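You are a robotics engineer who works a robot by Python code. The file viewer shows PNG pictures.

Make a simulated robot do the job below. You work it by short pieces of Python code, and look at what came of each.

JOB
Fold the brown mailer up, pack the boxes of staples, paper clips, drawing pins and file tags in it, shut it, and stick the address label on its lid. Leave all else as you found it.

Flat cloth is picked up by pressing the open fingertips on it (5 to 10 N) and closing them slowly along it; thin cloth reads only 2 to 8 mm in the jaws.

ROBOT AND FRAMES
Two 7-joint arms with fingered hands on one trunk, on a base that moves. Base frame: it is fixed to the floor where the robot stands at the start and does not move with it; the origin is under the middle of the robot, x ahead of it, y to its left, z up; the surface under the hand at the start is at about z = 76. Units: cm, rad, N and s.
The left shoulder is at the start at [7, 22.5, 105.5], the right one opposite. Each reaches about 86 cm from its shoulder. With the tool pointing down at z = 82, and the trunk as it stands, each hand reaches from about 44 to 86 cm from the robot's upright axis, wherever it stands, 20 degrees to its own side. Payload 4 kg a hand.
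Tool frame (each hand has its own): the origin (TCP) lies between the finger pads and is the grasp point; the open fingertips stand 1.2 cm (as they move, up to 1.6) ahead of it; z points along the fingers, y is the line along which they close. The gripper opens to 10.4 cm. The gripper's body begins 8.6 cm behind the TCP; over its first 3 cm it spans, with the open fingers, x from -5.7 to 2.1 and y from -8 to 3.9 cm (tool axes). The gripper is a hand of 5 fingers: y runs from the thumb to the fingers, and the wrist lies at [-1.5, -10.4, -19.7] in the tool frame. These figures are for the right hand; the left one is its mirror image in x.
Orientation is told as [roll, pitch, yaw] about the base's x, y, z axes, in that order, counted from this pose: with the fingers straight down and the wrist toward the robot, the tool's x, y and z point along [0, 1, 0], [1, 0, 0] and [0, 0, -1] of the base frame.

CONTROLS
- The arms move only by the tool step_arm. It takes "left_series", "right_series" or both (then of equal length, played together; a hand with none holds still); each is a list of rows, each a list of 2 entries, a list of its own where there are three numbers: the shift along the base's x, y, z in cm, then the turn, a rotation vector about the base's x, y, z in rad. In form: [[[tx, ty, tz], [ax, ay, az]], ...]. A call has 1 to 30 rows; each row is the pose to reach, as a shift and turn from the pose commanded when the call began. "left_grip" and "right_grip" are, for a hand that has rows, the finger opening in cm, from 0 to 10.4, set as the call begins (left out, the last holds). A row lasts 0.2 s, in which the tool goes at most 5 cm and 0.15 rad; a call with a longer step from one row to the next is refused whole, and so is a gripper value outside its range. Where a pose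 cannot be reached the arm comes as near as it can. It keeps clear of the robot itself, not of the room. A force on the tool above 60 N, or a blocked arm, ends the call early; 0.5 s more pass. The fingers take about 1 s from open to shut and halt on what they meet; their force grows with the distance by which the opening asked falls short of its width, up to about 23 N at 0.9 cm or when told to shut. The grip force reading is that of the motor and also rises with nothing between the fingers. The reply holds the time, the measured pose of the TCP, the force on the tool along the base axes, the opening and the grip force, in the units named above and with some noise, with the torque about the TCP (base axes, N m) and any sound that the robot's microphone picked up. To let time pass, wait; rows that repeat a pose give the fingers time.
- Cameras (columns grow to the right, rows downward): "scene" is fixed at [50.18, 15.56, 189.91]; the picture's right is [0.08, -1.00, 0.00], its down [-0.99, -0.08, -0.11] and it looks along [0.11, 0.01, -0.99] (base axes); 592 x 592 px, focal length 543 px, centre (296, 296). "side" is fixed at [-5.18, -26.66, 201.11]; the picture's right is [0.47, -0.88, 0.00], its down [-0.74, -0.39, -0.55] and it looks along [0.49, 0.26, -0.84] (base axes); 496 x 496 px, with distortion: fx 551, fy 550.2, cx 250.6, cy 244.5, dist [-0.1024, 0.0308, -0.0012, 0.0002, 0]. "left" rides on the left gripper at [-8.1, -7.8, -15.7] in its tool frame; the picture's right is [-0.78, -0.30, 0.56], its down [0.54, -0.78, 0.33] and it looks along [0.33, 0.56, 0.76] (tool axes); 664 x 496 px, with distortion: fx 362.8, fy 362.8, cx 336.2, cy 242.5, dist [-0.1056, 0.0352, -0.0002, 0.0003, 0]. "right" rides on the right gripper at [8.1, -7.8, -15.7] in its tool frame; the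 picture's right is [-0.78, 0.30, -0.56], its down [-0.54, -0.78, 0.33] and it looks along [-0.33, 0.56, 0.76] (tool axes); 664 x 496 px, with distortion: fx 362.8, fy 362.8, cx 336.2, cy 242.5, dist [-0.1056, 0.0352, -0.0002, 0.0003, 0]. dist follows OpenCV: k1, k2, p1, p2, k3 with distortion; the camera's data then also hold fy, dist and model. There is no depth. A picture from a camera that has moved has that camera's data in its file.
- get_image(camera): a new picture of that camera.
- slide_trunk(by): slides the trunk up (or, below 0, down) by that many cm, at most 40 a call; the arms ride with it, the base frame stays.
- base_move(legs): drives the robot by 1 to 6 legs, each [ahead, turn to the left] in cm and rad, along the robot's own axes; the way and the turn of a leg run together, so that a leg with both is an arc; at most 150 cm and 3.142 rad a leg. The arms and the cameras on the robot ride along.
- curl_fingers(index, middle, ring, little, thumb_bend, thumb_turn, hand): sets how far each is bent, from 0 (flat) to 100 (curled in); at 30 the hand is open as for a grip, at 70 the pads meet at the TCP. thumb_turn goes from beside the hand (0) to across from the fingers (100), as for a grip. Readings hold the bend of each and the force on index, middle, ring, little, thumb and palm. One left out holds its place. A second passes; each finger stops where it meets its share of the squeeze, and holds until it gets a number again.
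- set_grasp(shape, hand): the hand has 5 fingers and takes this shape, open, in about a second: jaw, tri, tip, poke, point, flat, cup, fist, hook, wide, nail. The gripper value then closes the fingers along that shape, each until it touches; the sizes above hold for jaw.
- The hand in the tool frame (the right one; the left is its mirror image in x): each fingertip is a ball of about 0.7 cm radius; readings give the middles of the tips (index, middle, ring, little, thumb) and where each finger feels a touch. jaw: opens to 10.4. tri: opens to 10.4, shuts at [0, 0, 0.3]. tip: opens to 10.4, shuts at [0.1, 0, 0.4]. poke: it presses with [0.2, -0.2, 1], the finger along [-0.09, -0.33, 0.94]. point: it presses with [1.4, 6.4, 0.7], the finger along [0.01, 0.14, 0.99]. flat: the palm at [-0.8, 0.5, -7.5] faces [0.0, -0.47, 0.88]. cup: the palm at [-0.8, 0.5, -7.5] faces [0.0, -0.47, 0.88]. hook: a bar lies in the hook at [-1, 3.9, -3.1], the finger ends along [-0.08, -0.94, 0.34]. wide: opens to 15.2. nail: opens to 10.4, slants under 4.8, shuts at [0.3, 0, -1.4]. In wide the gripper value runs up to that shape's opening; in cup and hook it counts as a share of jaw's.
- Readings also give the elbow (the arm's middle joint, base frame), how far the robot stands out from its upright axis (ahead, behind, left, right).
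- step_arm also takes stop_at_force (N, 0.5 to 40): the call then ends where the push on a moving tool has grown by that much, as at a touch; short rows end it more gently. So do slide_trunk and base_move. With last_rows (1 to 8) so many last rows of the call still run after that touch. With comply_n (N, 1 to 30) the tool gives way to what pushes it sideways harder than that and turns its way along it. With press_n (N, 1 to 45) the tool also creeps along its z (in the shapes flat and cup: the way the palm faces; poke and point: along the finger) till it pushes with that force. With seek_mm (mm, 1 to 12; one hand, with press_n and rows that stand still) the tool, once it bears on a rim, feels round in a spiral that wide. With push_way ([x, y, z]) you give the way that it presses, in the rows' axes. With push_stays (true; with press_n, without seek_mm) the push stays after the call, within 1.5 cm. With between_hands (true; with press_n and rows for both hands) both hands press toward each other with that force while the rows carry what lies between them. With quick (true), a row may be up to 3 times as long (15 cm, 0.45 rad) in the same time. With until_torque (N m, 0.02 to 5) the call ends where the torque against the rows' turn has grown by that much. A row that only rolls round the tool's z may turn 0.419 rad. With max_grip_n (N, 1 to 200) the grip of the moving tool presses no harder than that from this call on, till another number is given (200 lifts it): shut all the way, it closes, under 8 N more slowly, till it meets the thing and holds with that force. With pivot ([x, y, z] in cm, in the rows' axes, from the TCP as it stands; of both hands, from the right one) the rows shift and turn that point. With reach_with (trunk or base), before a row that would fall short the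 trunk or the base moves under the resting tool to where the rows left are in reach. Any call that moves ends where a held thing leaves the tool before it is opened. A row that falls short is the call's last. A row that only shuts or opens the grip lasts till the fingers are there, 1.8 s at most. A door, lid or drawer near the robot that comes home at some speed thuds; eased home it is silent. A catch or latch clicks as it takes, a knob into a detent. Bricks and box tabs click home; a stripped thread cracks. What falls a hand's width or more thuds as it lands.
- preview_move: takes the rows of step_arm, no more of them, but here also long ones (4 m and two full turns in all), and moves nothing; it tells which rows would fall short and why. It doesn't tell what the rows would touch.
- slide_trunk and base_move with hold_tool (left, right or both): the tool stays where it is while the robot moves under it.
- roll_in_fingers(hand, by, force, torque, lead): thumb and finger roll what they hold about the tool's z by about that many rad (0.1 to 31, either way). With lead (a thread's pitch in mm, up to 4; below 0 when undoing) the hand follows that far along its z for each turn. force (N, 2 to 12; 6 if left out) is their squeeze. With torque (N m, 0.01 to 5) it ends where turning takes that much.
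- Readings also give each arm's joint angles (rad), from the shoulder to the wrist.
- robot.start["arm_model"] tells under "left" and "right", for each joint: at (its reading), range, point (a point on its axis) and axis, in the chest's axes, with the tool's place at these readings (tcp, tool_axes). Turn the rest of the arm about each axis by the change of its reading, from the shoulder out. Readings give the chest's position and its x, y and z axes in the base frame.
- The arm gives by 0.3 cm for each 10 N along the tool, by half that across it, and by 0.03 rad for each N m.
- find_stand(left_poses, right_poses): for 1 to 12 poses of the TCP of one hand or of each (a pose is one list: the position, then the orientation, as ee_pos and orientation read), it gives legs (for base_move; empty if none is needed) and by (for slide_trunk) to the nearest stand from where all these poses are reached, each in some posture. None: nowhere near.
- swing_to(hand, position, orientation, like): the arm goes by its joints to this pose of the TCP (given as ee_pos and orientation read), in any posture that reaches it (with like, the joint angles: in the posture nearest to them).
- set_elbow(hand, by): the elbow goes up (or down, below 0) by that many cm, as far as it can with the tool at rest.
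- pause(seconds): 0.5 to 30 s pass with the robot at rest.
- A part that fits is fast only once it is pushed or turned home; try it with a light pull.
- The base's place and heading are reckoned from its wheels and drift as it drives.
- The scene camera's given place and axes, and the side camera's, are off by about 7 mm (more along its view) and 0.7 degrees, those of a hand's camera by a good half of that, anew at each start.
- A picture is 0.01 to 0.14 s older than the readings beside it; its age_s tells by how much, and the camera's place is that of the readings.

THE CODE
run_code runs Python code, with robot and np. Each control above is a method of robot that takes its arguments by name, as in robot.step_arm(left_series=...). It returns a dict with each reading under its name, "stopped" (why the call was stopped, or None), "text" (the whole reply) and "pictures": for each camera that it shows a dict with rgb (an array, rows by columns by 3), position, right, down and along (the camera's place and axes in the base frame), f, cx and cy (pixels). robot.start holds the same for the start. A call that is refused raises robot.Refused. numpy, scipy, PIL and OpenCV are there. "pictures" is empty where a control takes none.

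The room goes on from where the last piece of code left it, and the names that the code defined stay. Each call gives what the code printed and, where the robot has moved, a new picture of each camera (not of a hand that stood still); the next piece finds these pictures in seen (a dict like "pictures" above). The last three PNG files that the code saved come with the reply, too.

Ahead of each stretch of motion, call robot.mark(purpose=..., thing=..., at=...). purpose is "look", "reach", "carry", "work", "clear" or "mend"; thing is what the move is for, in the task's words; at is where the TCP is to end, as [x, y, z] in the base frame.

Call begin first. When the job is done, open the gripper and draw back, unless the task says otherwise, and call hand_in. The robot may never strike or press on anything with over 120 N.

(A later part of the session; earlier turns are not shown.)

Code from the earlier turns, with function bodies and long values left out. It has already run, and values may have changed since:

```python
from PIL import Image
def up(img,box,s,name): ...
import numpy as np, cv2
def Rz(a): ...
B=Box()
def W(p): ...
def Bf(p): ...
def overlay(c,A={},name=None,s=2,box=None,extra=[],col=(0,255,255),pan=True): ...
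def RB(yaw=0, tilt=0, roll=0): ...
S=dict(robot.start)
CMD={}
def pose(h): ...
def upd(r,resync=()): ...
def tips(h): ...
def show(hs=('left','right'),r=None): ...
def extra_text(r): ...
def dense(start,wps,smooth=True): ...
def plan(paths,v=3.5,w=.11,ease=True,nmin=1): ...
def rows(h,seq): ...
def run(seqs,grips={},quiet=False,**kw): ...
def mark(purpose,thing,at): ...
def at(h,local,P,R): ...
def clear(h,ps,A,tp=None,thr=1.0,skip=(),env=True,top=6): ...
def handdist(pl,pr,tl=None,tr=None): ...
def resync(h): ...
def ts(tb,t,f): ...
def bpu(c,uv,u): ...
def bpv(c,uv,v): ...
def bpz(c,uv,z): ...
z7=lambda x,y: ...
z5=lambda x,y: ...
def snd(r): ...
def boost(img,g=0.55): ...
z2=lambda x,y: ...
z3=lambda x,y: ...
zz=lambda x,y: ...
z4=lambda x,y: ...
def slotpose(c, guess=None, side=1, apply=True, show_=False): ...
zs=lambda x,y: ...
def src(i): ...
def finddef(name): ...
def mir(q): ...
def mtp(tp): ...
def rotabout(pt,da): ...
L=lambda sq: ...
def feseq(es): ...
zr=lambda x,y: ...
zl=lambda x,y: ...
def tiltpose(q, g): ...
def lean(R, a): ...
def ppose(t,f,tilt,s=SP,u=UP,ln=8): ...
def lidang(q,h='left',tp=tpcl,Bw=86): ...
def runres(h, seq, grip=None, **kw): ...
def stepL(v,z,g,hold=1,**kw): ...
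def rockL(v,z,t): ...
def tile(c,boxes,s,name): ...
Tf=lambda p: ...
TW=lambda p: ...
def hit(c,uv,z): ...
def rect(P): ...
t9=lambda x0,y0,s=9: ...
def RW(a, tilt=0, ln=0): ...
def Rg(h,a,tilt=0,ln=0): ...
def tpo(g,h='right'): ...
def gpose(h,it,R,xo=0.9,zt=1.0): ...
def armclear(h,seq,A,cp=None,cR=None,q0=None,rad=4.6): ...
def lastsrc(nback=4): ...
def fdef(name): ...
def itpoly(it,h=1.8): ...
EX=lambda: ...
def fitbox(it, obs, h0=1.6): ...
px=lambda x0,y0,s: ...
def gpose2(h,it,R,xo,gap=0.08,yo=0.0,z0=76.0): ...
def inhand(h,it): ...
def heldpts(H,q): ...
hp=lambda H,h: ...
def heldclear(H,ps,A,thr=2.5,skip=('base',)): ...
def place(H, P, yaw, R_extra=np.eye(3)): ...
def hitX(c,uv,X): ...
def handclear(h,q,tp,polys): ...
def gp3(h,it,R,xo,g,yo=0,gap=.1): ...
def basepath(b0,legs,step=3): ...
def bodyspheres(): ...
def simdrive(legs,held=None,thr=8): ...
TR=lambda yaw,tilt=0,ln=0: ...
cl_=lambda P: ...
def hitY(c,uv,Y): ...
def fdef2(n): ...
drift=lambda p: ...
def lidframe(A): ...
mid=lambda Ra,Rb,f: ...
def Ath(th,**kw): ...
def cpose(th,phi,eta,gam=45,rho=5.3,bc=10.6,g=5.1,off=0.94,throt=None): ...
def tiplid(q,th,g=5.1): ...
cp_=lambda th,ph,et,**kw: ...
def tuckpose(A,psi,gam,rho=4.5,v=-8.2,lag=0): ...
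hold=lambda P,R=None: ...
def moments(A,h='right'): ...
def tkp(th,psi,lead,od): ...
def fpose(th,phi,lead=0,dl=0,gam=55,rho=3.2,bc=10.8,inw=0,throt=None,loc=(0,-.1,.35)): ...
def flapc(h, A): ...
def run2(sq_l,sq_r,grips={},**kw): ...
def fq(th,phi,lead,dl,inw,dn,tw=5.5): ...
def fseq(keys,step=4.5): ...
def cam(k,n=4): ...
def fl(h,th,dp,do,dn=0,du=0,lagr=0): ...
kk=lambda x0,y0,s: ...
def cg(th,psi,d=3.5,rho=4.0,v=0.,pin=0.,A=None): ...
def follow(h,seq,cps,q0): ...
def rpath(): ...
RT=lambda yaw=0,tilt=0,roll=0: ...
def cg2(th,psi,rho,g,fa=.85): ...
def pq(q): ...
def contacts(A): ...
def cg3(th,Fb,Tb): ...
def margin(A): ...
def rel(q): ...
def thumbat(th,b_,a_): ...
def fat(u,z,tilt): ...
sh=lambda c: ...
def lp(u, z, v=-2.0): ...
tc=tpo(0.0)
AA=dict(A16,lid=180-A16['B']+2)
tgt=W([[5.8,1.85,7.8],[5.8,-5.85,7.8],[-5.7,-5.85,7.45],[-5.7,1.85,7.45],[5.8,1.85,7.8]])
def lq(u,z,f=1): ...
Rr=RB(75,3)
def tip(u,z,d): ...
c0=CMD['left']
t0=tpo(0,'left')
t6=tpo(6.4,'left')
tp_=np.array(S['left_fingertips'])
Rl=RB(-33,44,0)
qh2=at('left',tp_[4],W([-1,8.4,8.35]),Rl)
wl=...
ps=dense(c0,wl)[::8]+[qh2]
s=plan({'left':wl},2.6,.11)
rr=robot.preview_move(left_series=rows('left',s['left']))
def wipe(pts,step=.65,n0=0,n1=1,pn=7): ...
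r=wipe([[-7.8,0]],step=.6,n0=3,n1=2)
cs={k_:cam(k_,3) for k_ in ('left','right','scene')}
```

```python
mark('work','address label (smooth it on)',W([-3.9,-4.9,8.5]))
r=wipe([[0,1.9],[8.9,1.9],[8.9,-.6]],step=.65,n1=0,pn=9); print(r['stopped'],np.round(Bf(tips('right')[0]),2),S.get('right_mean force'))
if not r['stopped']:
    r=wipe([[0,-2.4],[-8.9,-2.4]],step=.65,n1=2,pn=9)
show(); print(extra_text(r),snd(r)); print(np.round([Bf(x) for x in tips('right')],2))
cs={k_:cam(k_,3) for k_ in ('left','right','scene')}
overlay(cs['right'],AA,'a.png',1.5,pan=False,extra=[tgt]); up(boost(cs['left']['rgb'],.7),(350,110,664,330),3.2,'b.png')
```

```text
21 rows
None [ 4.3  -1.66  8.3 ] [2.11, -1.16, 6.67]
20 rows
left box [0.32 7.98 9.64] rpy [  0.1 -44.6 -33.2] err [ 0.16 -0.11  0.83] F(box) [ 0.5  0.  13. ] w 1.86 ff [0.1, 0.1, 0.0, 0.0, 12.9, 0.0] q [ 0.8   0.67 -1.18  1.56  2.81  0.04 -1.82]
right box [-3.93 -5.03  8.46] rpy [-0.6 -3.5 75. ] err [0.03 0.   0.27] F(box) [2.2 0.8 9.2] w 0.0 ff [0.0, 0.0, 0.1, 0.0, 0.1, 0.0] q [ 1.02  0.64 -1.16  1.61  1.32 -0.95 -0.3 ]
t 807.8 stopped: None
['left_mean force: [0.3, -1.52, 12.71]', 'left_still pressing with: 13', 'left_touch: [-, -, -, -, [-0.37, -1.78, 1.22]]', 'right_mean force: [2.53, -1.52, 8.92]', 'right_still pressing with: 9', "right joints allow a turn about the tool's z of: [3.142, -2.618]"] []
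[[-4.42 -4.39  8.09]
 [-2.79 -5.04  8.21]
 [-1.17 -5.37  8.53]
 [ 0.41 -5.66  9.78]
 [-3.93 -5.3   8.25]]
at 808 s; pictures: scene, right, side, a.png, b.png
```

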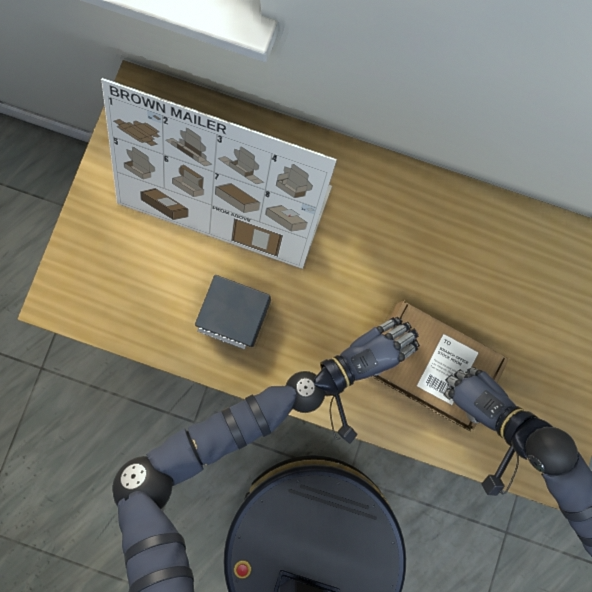

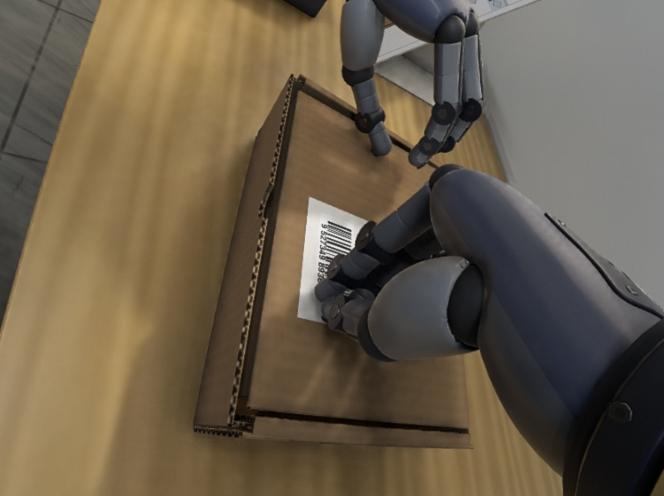

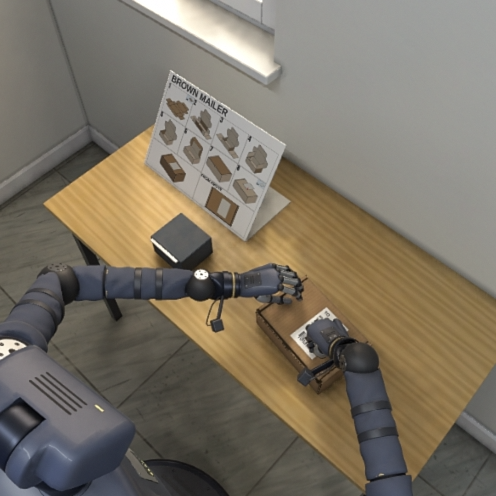

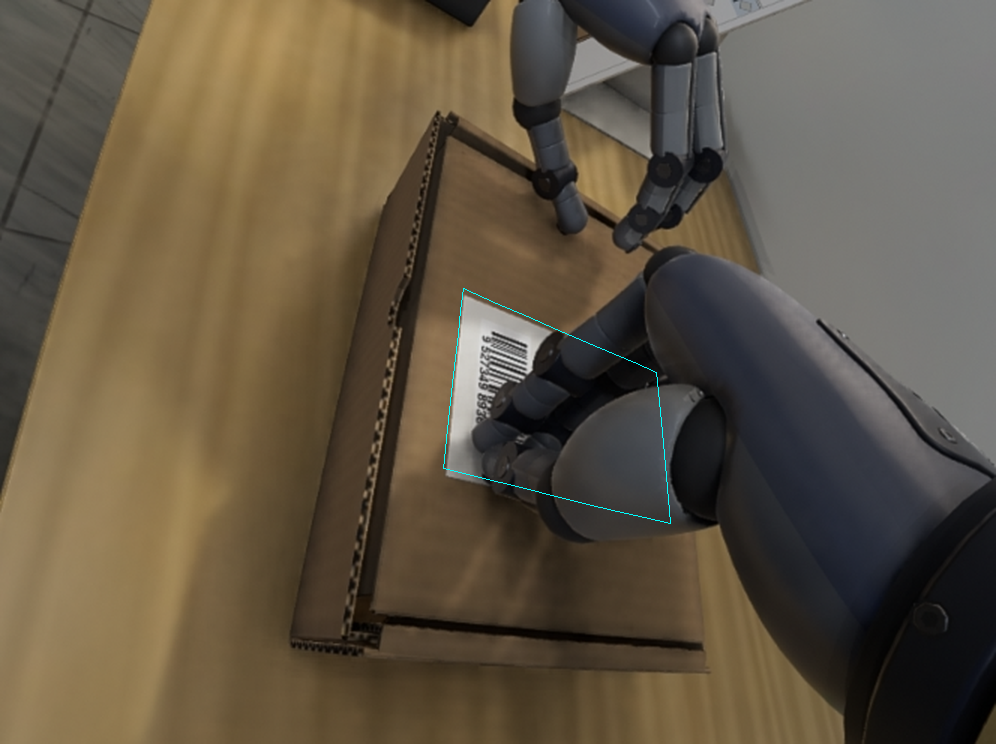

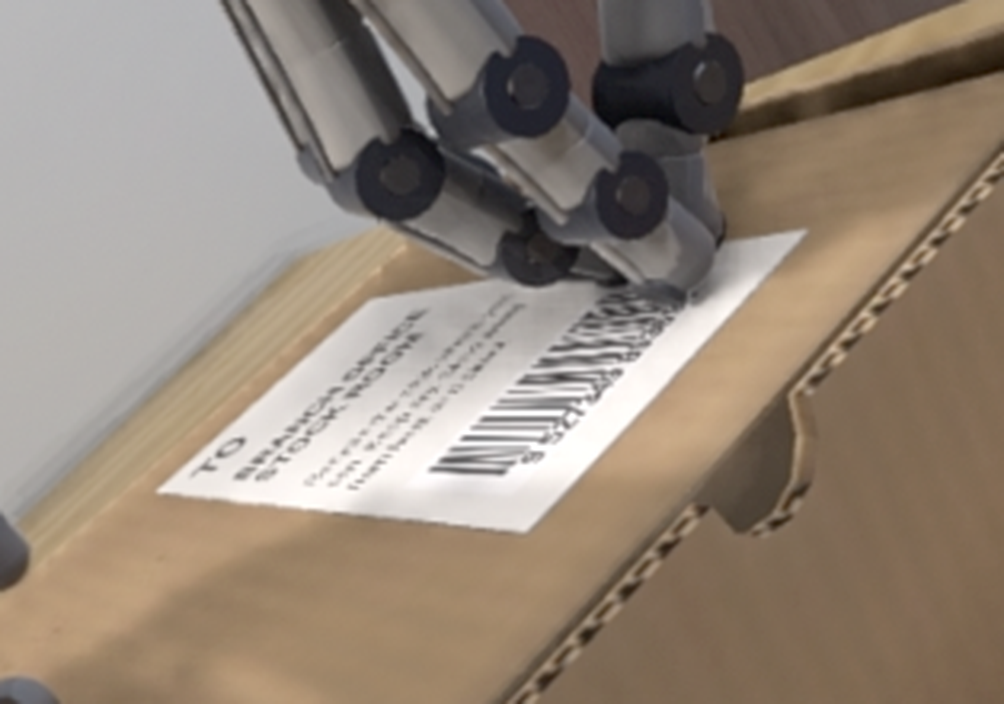

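```python
resync('left'); resync('right'); l0,r0=CMD['left'],CMD['right']
wl=[(l0[0]+[0,0,2.2],l0[1]),(l0[0]+Rz(B.a)@[-2,3,6],l0[1])]; wr=[(r0[0]+[0,0,2.2],r0[1]),(r0[0]+Rz(B.a)@[-.5,-3,6],r0[1])]
s=plan({'left':wl,'right':wr},1.8,.1); rr=robot.preview_move(left_series=rows('left',s['left']),right_series=rows('right',s['right'])); print(rr['text'][:200])
if 'every row' in rr['text']:
    mark('clear','mailer',wr[-1][0])
    r=run2(s['left'],s['right']); show(); print(snd(r))
    for h in('left','right'): CMD[h]=pose(h)
    cs={k_:cam(k_,5) for k_ in ('left','right','scene','side')}
    up(boost(cs['right']['rgb'],.75),(150,60,520,430),2.7,'a.png'); up(boost(cs['left']['rgb'],.7),(330,160,664,420),3.2,'b.png')
```

```text
every row is in reach
left fingertips at the last pose, as now bent (base frame): [[52.4, -5.1, 91.8], [53.9, -4.2, 91.9], [55.1, -3.2, 92.1], [56.0, -1.7, 93.2], [51.7, -2.8, 89.7]]
right fingertips 
left box [-1.75 11.21 14.9 ] rpy [  0.1 -44.  -33.1] err [-0.14  0.28 -0.45] F(box) [-0.9 -0.2 -0.1] w 1.72 ff [0.0, 0.1, 0.1, 0.0, 0.1, 0.1] q [ 0.97  0.85 -1.34  1.73  2.73  0.1  -1.56]
right box [-4.5  -7.99 14.07] rpy [-0.1 -3.2 75. ] err [-0.04  0.04 -0.12] F(box) [-0.7  0.7  0. ] w 0.0 ff [0.0, 0.1, 0.1, 0.0, 0.0, 0.1] q [ 1.08  0.74 -1.1   1.72  1.4  -1.05 -0.27]
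t 809.8 stopped: None
[]
at 810 s; pictures: scene, right, left, side, a.png, b.png
```

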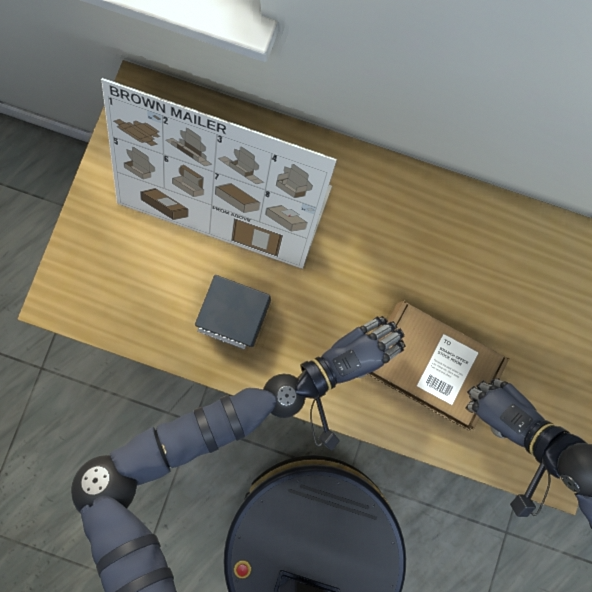

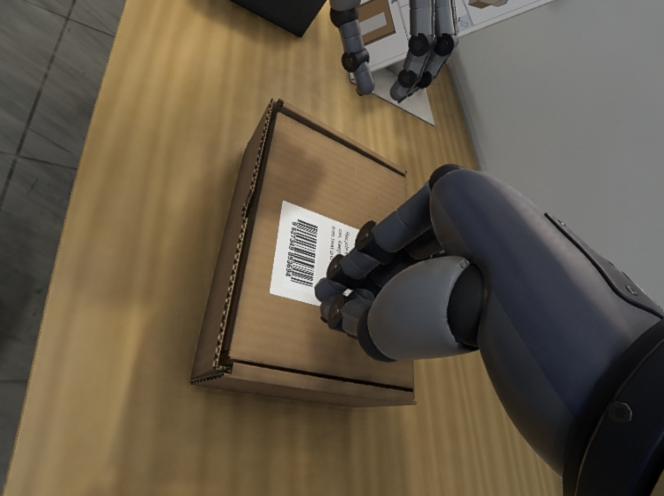

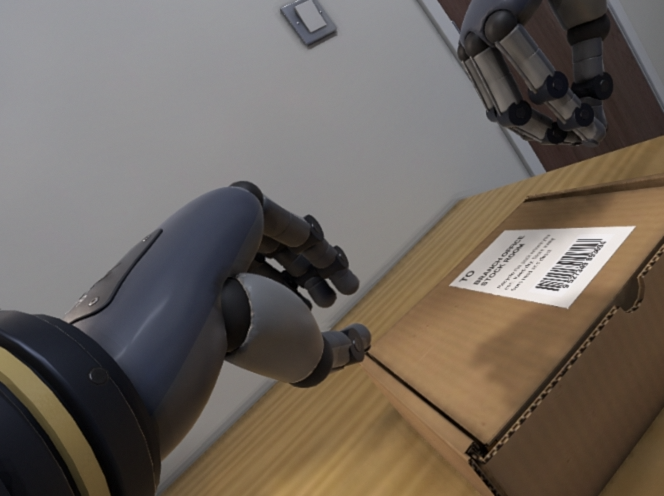

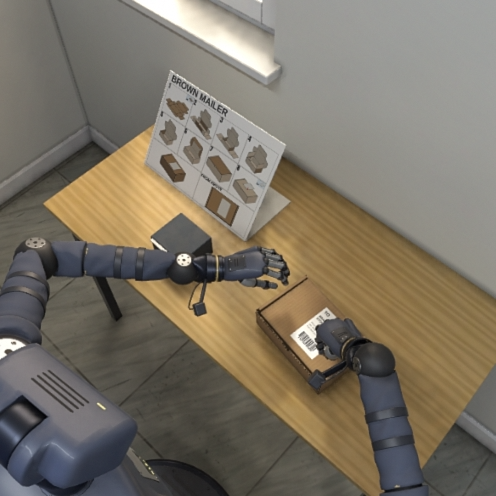

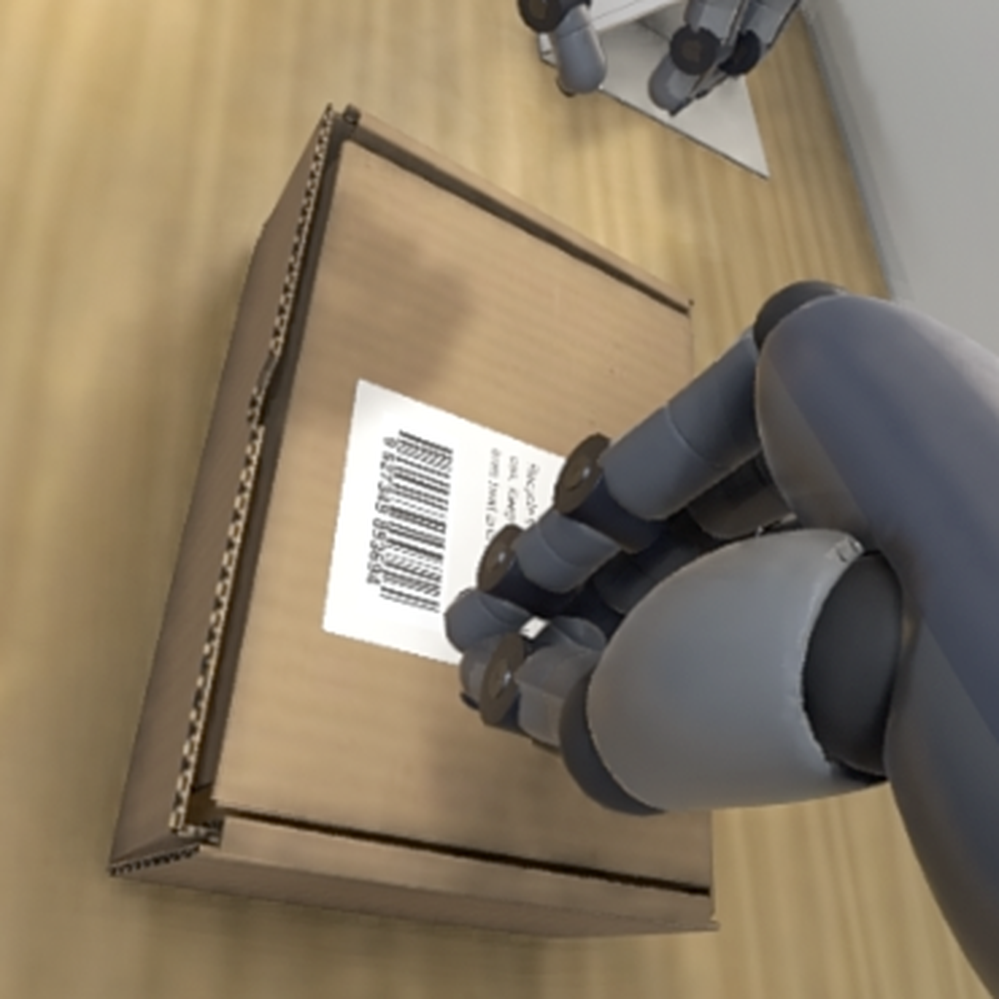

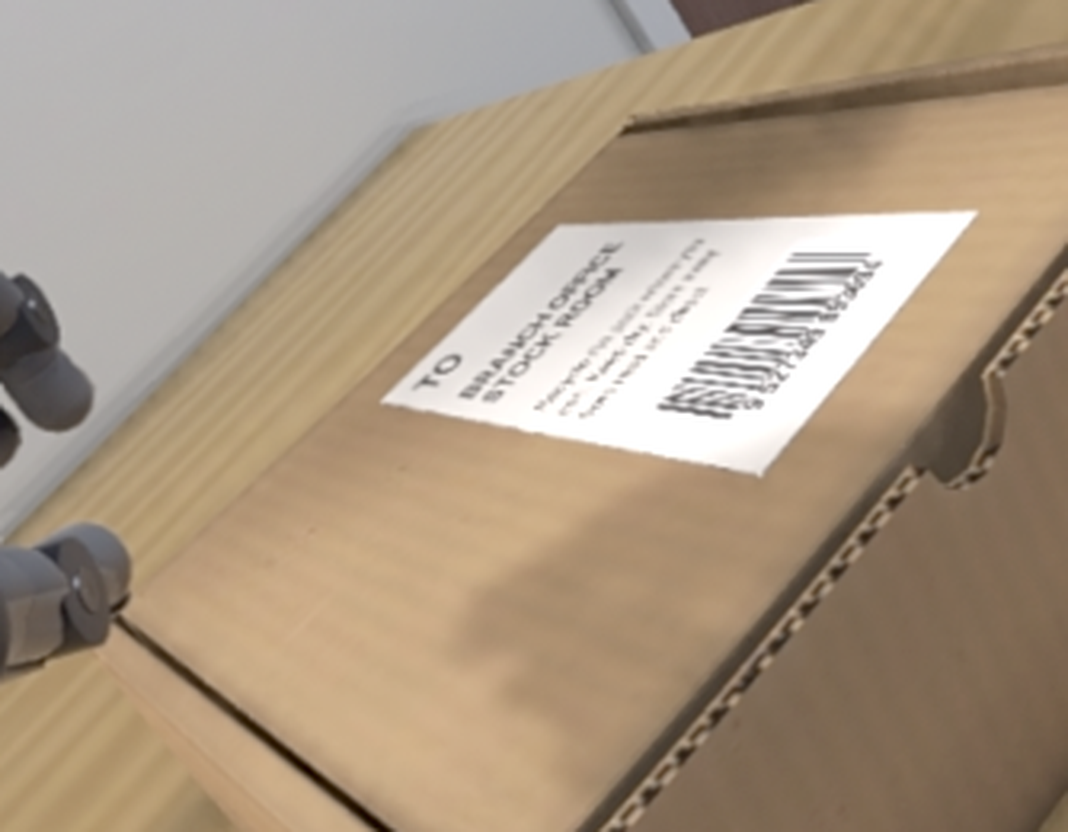

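```python
l0,r0=CMD['left'],CMD['right']
wl=[(l0[0]+Rz(B.a)@[-3,4,4],l0[1]),(l0[0]+Rz(B.a)@[-9,11,7],l0[1])]; wr=[(r0[0]+Rz(B.a)@[-2,-4,4],r0[1]),(r0[0]+Rz(B.a)@[-7,-12,8],Rz(-15)@r0[1])]
clear('left',dense(l0,wl)[::10],AA,tpo(7,'left'),thr=3); clear('right',dense(r0,wr)[::10],AA,tpo(7),thr=3)
s=plan({'left':wl,'right':wr},3,.1); rr=robot.preview_move(left_series=rows('left',s['left']),right_series=rows('right',s['right'])); print(rr['text'][:200])
if 'every row' in rr['text']:
    mark('clear','mailer',wr[-1][0])
    r=run2(s['left'],s['right'],{'left':7,'right':7}); show(); print(snd(r))
    cs={k_:cam(k_,6) for k_ in ('left','right','scene','side')}
    W_=Image.new('RGB',(1184,592)); W_.paste(Image.fromarray(np.asarray(robot.start['pictures']['scene']['rgb'])),(0,0)); W_.paste(Image.fromarray(cs['scene']['rgb']),(592,0)); W_.save('a.png')
    up(boost(cs['scene']['rgb'],.8),(350,285,520,440),6,'b.png'); up(boost(cs['side']['rgb'],.8),(240,265,380,400),7,'c.png')
```

```text
left []
right []
every row is in reach
left fingertips at the last pose, as now bent (base frame): [[48.9, 8.7, 98.8], [50.4, 9.5, 98.9], [51.6, 10.6, 99.1], [52.5, 12.1, 100.2], [48.2, 11.0, 96.6]]
right fingertips a
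left box [-10.79  21.74  21.86] rpy [  0.1 -44.  -33.1] err [-0.03 -0.47 -0.04] F(box) [ 0.3  0.4 -0.9] w 7.16 ff [0.0, 0.0, 0.0, 0.1, 0.0, 0.1] q [ 0.76  1.28 -1.01  2.    2.46 -0.12 -1.19]
right box [-11.64 -19.87  21.95] rpy [ 0.3 -3.3 60. ] err [-0.14  0.12 -0.12] F(box) [-0.2 -0.8  0.2] w 6.73 ff [0.0, 0.0, 0.1, 0.0, 0.1, 0.1] q [ 1.05  1.21 -0.95  2.18  1.46 -1.08  0.06]
t 811.7 stopped: None
[]
at 812 s; pictures: scene, right, left, side, a.png, b.png, c.png
```

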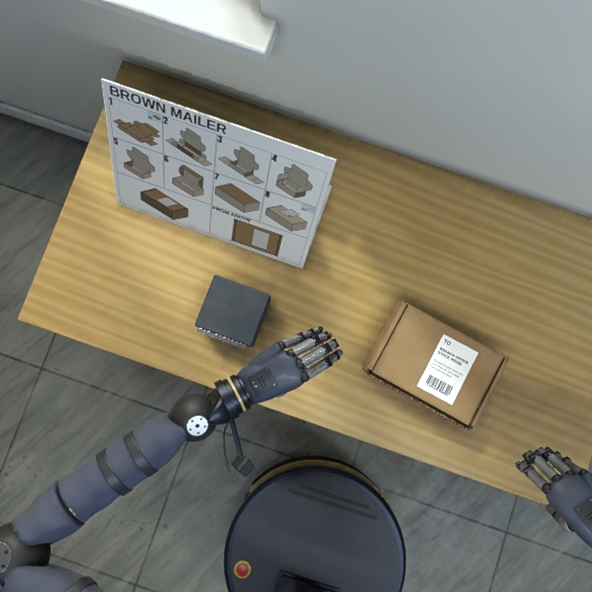

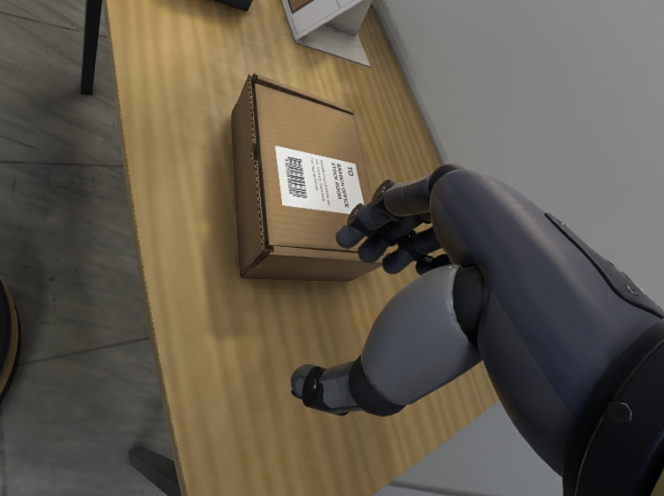

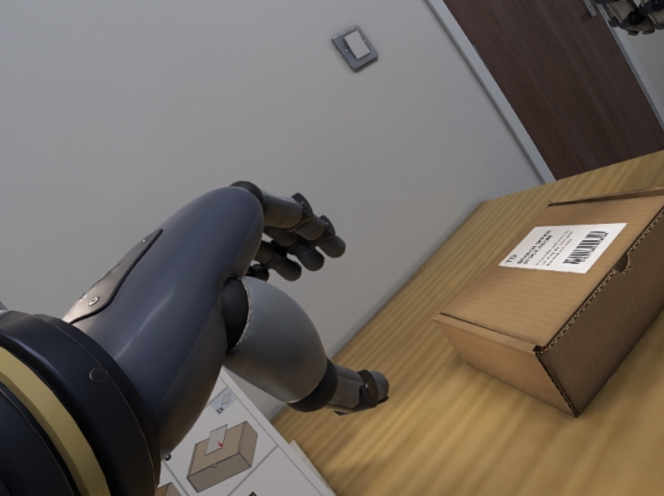

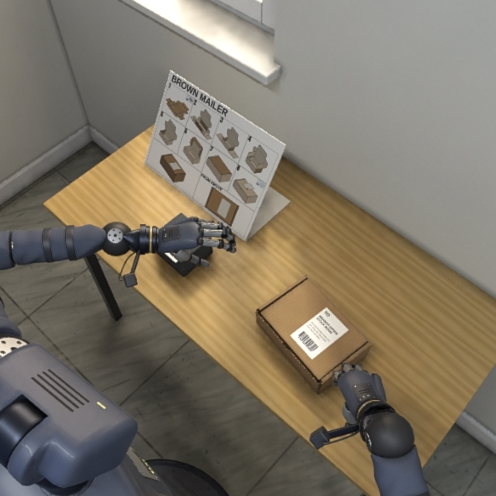

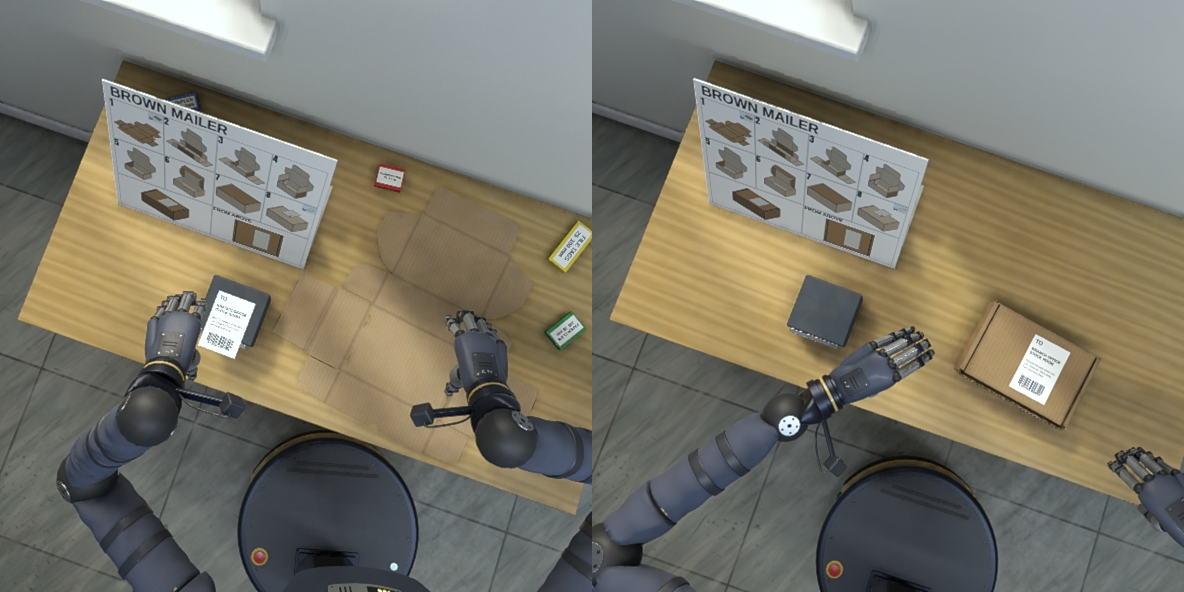

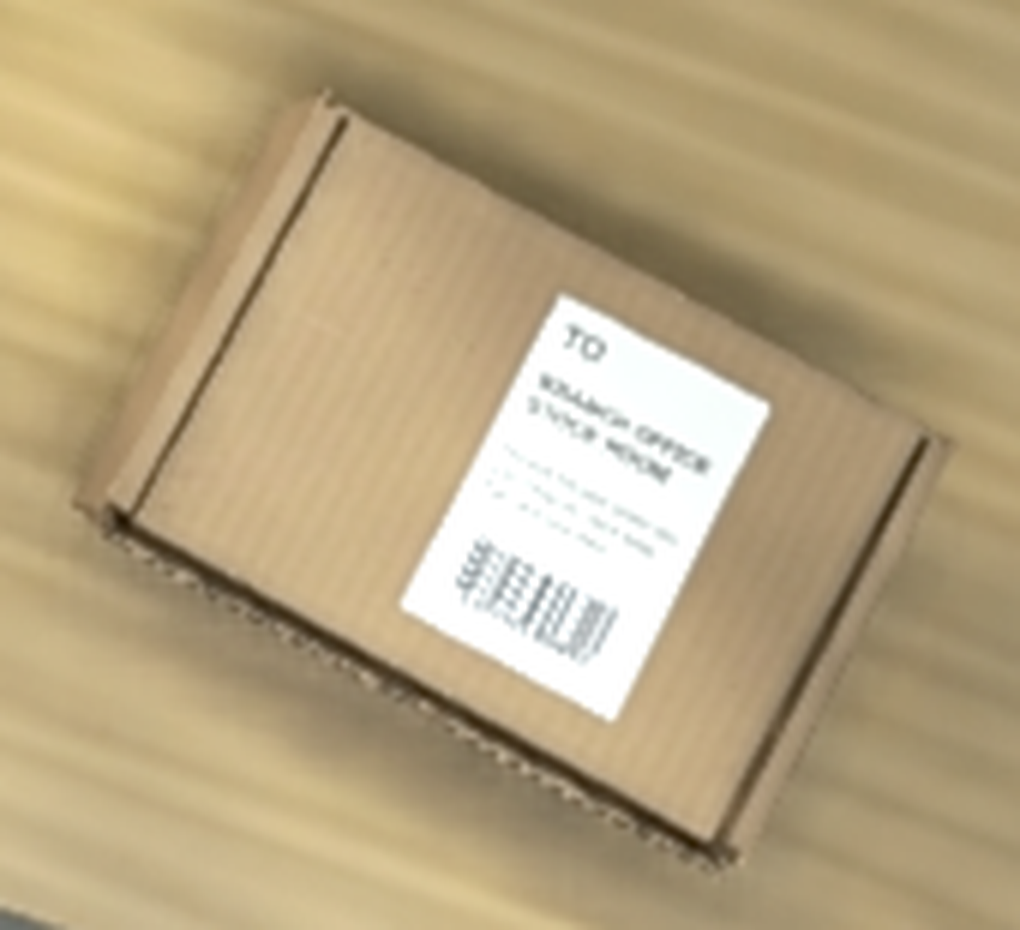

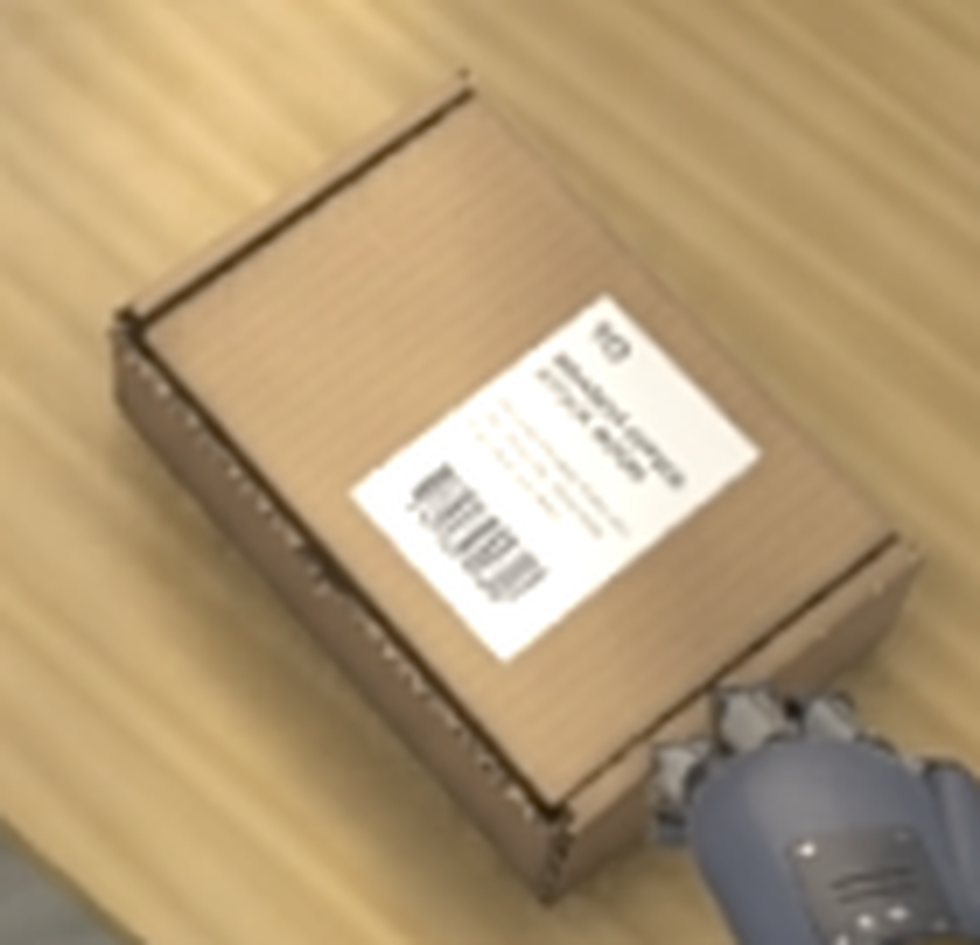

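```python
b0={k_:cs[k_]['rgb'].astype(float) for k_ in('left','right','scene')}
r=upd(robot.pause(seconds=5)); print(snd(r))
c1={k_:cam(k_,6) for k_ in b0}
from scipy.ndimage import gaussian_filter
for k_ in b0:
    d=gaussian_filter(np.abs(c1[k_]['rgb'].astype(float)-b0[k_]).mean(2),1.5); print(k_,round(d.mean(),2),round(d.max(),1))
up(boost(c1['right']['rgb'],.75),(215,60,400,295),4,'a.png'); up(boost(c1['left']['rgb'],.75),(420,170,664,430),4,'b.png')
```

```text
[]
left 2.2 23.6
right 1.25 14.0
scene 0.62 37.0
at 817 s; pictures: scene, side, a.png, b.png
```

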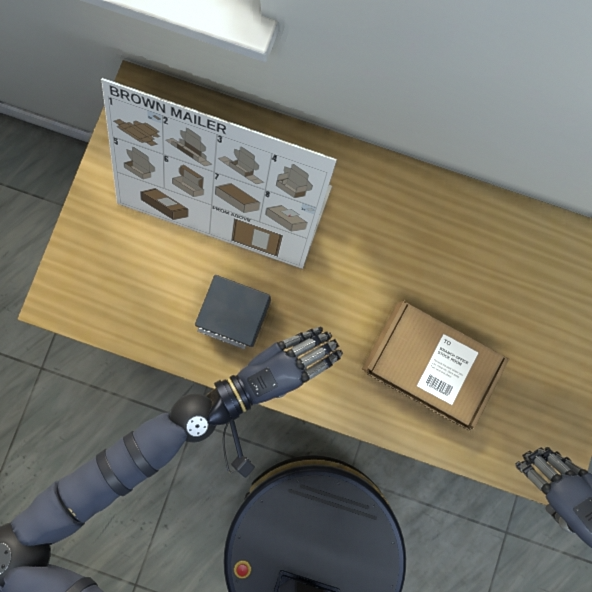

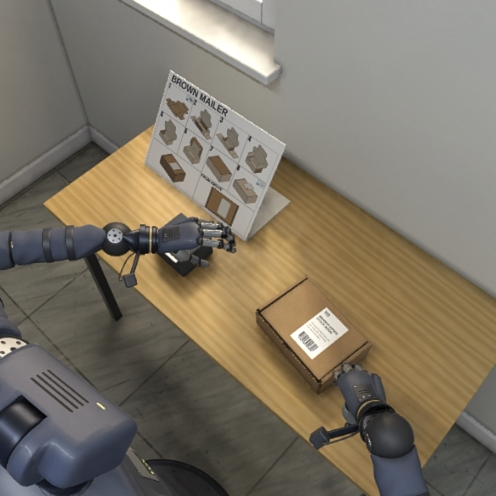

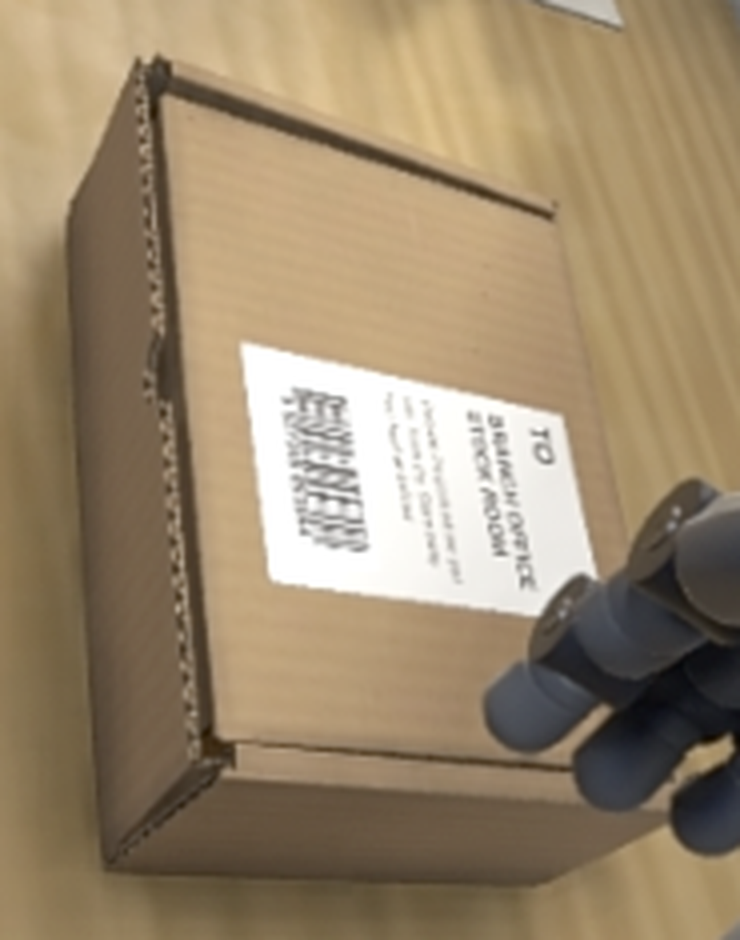

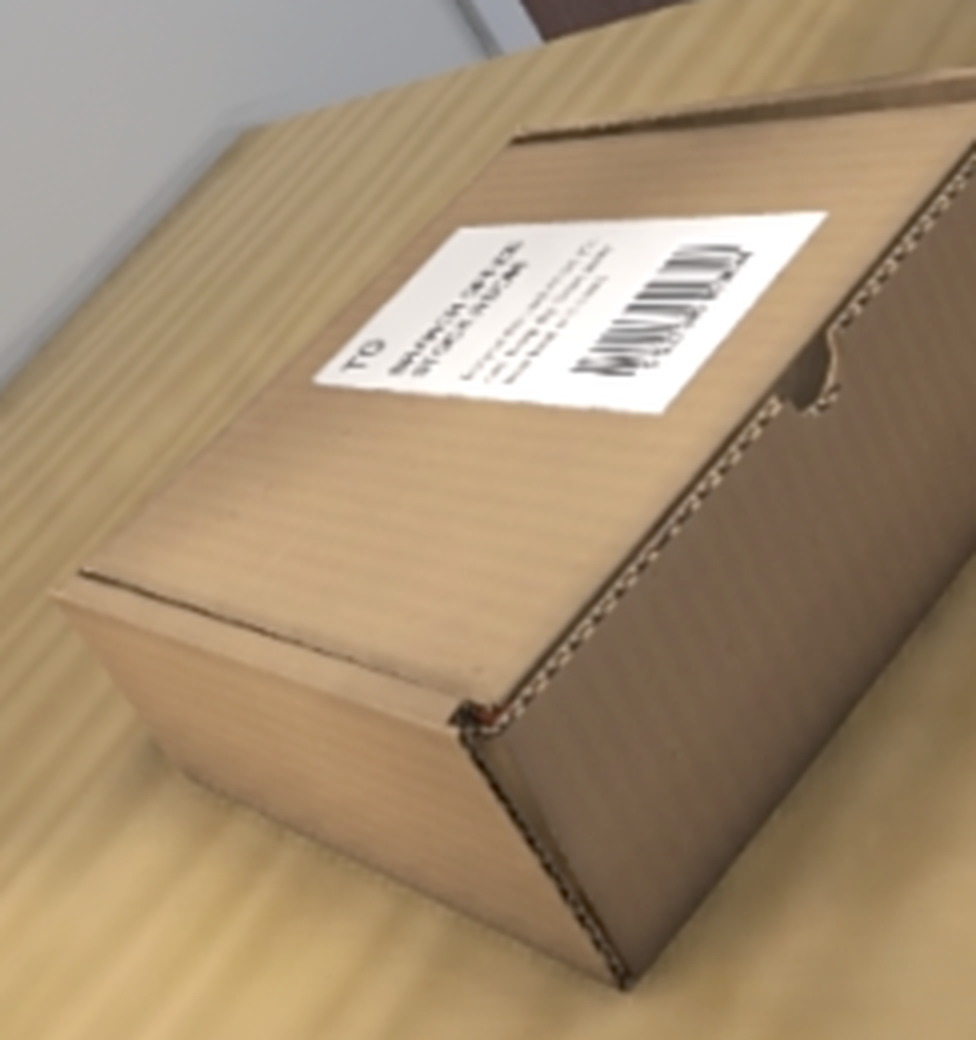

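```python
from PIL import Image
def _pic(c):
    r = robot.get_image(camera=c)
    if 'pictures' in r and c in r['pictures']:
        return r['pictures'][c]['rgb']
    return r['rgb']
for c in ['scene','side']:
    im = Image.fromarray(np.asarray(_pic(c)).astype('uint8'))
    im = im.resize((im.width*2, im.height*2), Image.LANCZOS)
    im.save(f'final_{c}.png')
print('ok')
```

```text
ok
at 817 s; pictures: final_scene.png, final_side.png
```

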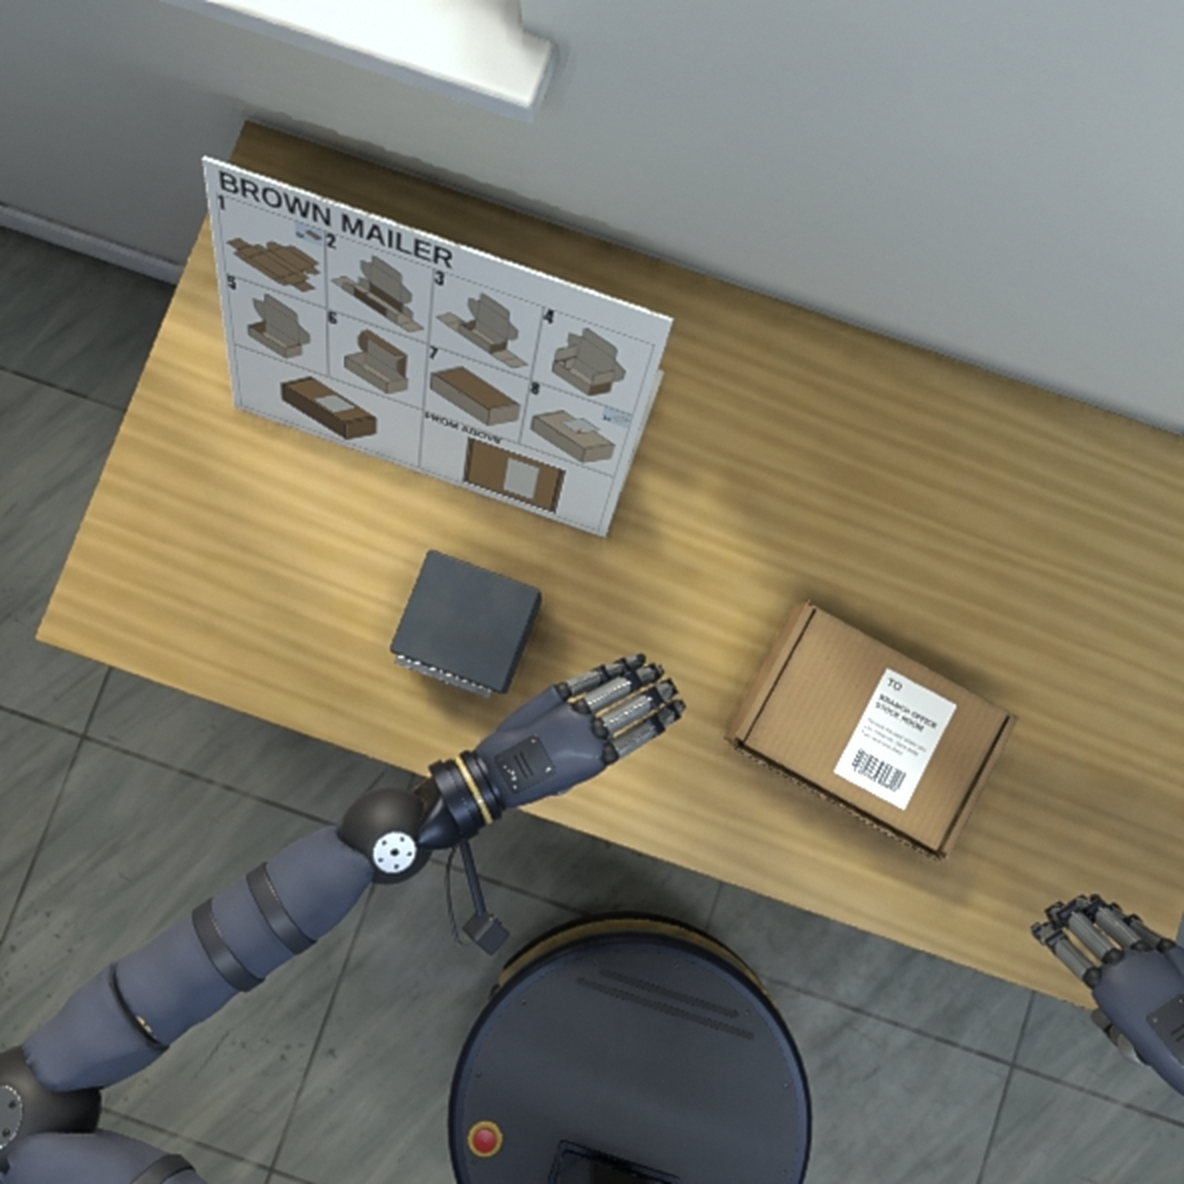

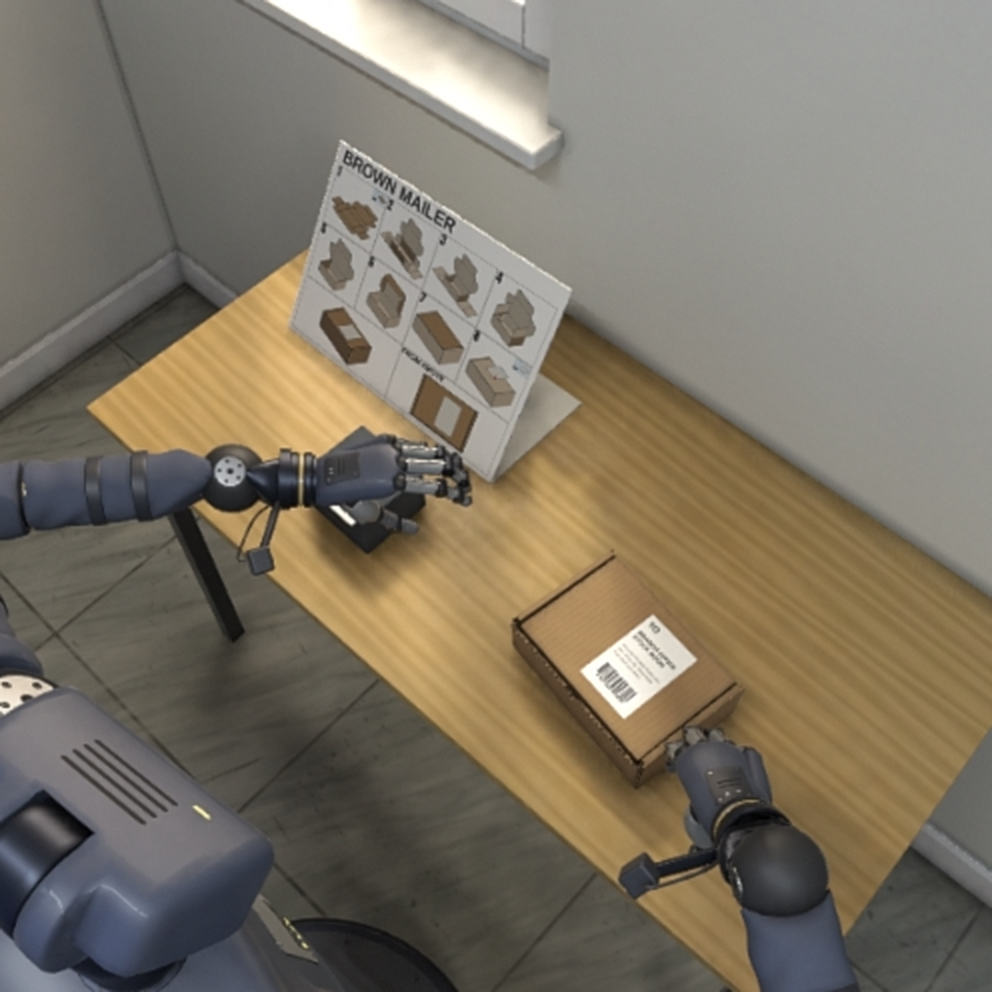

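Request:
hand_in()

```text
Handed in.
```

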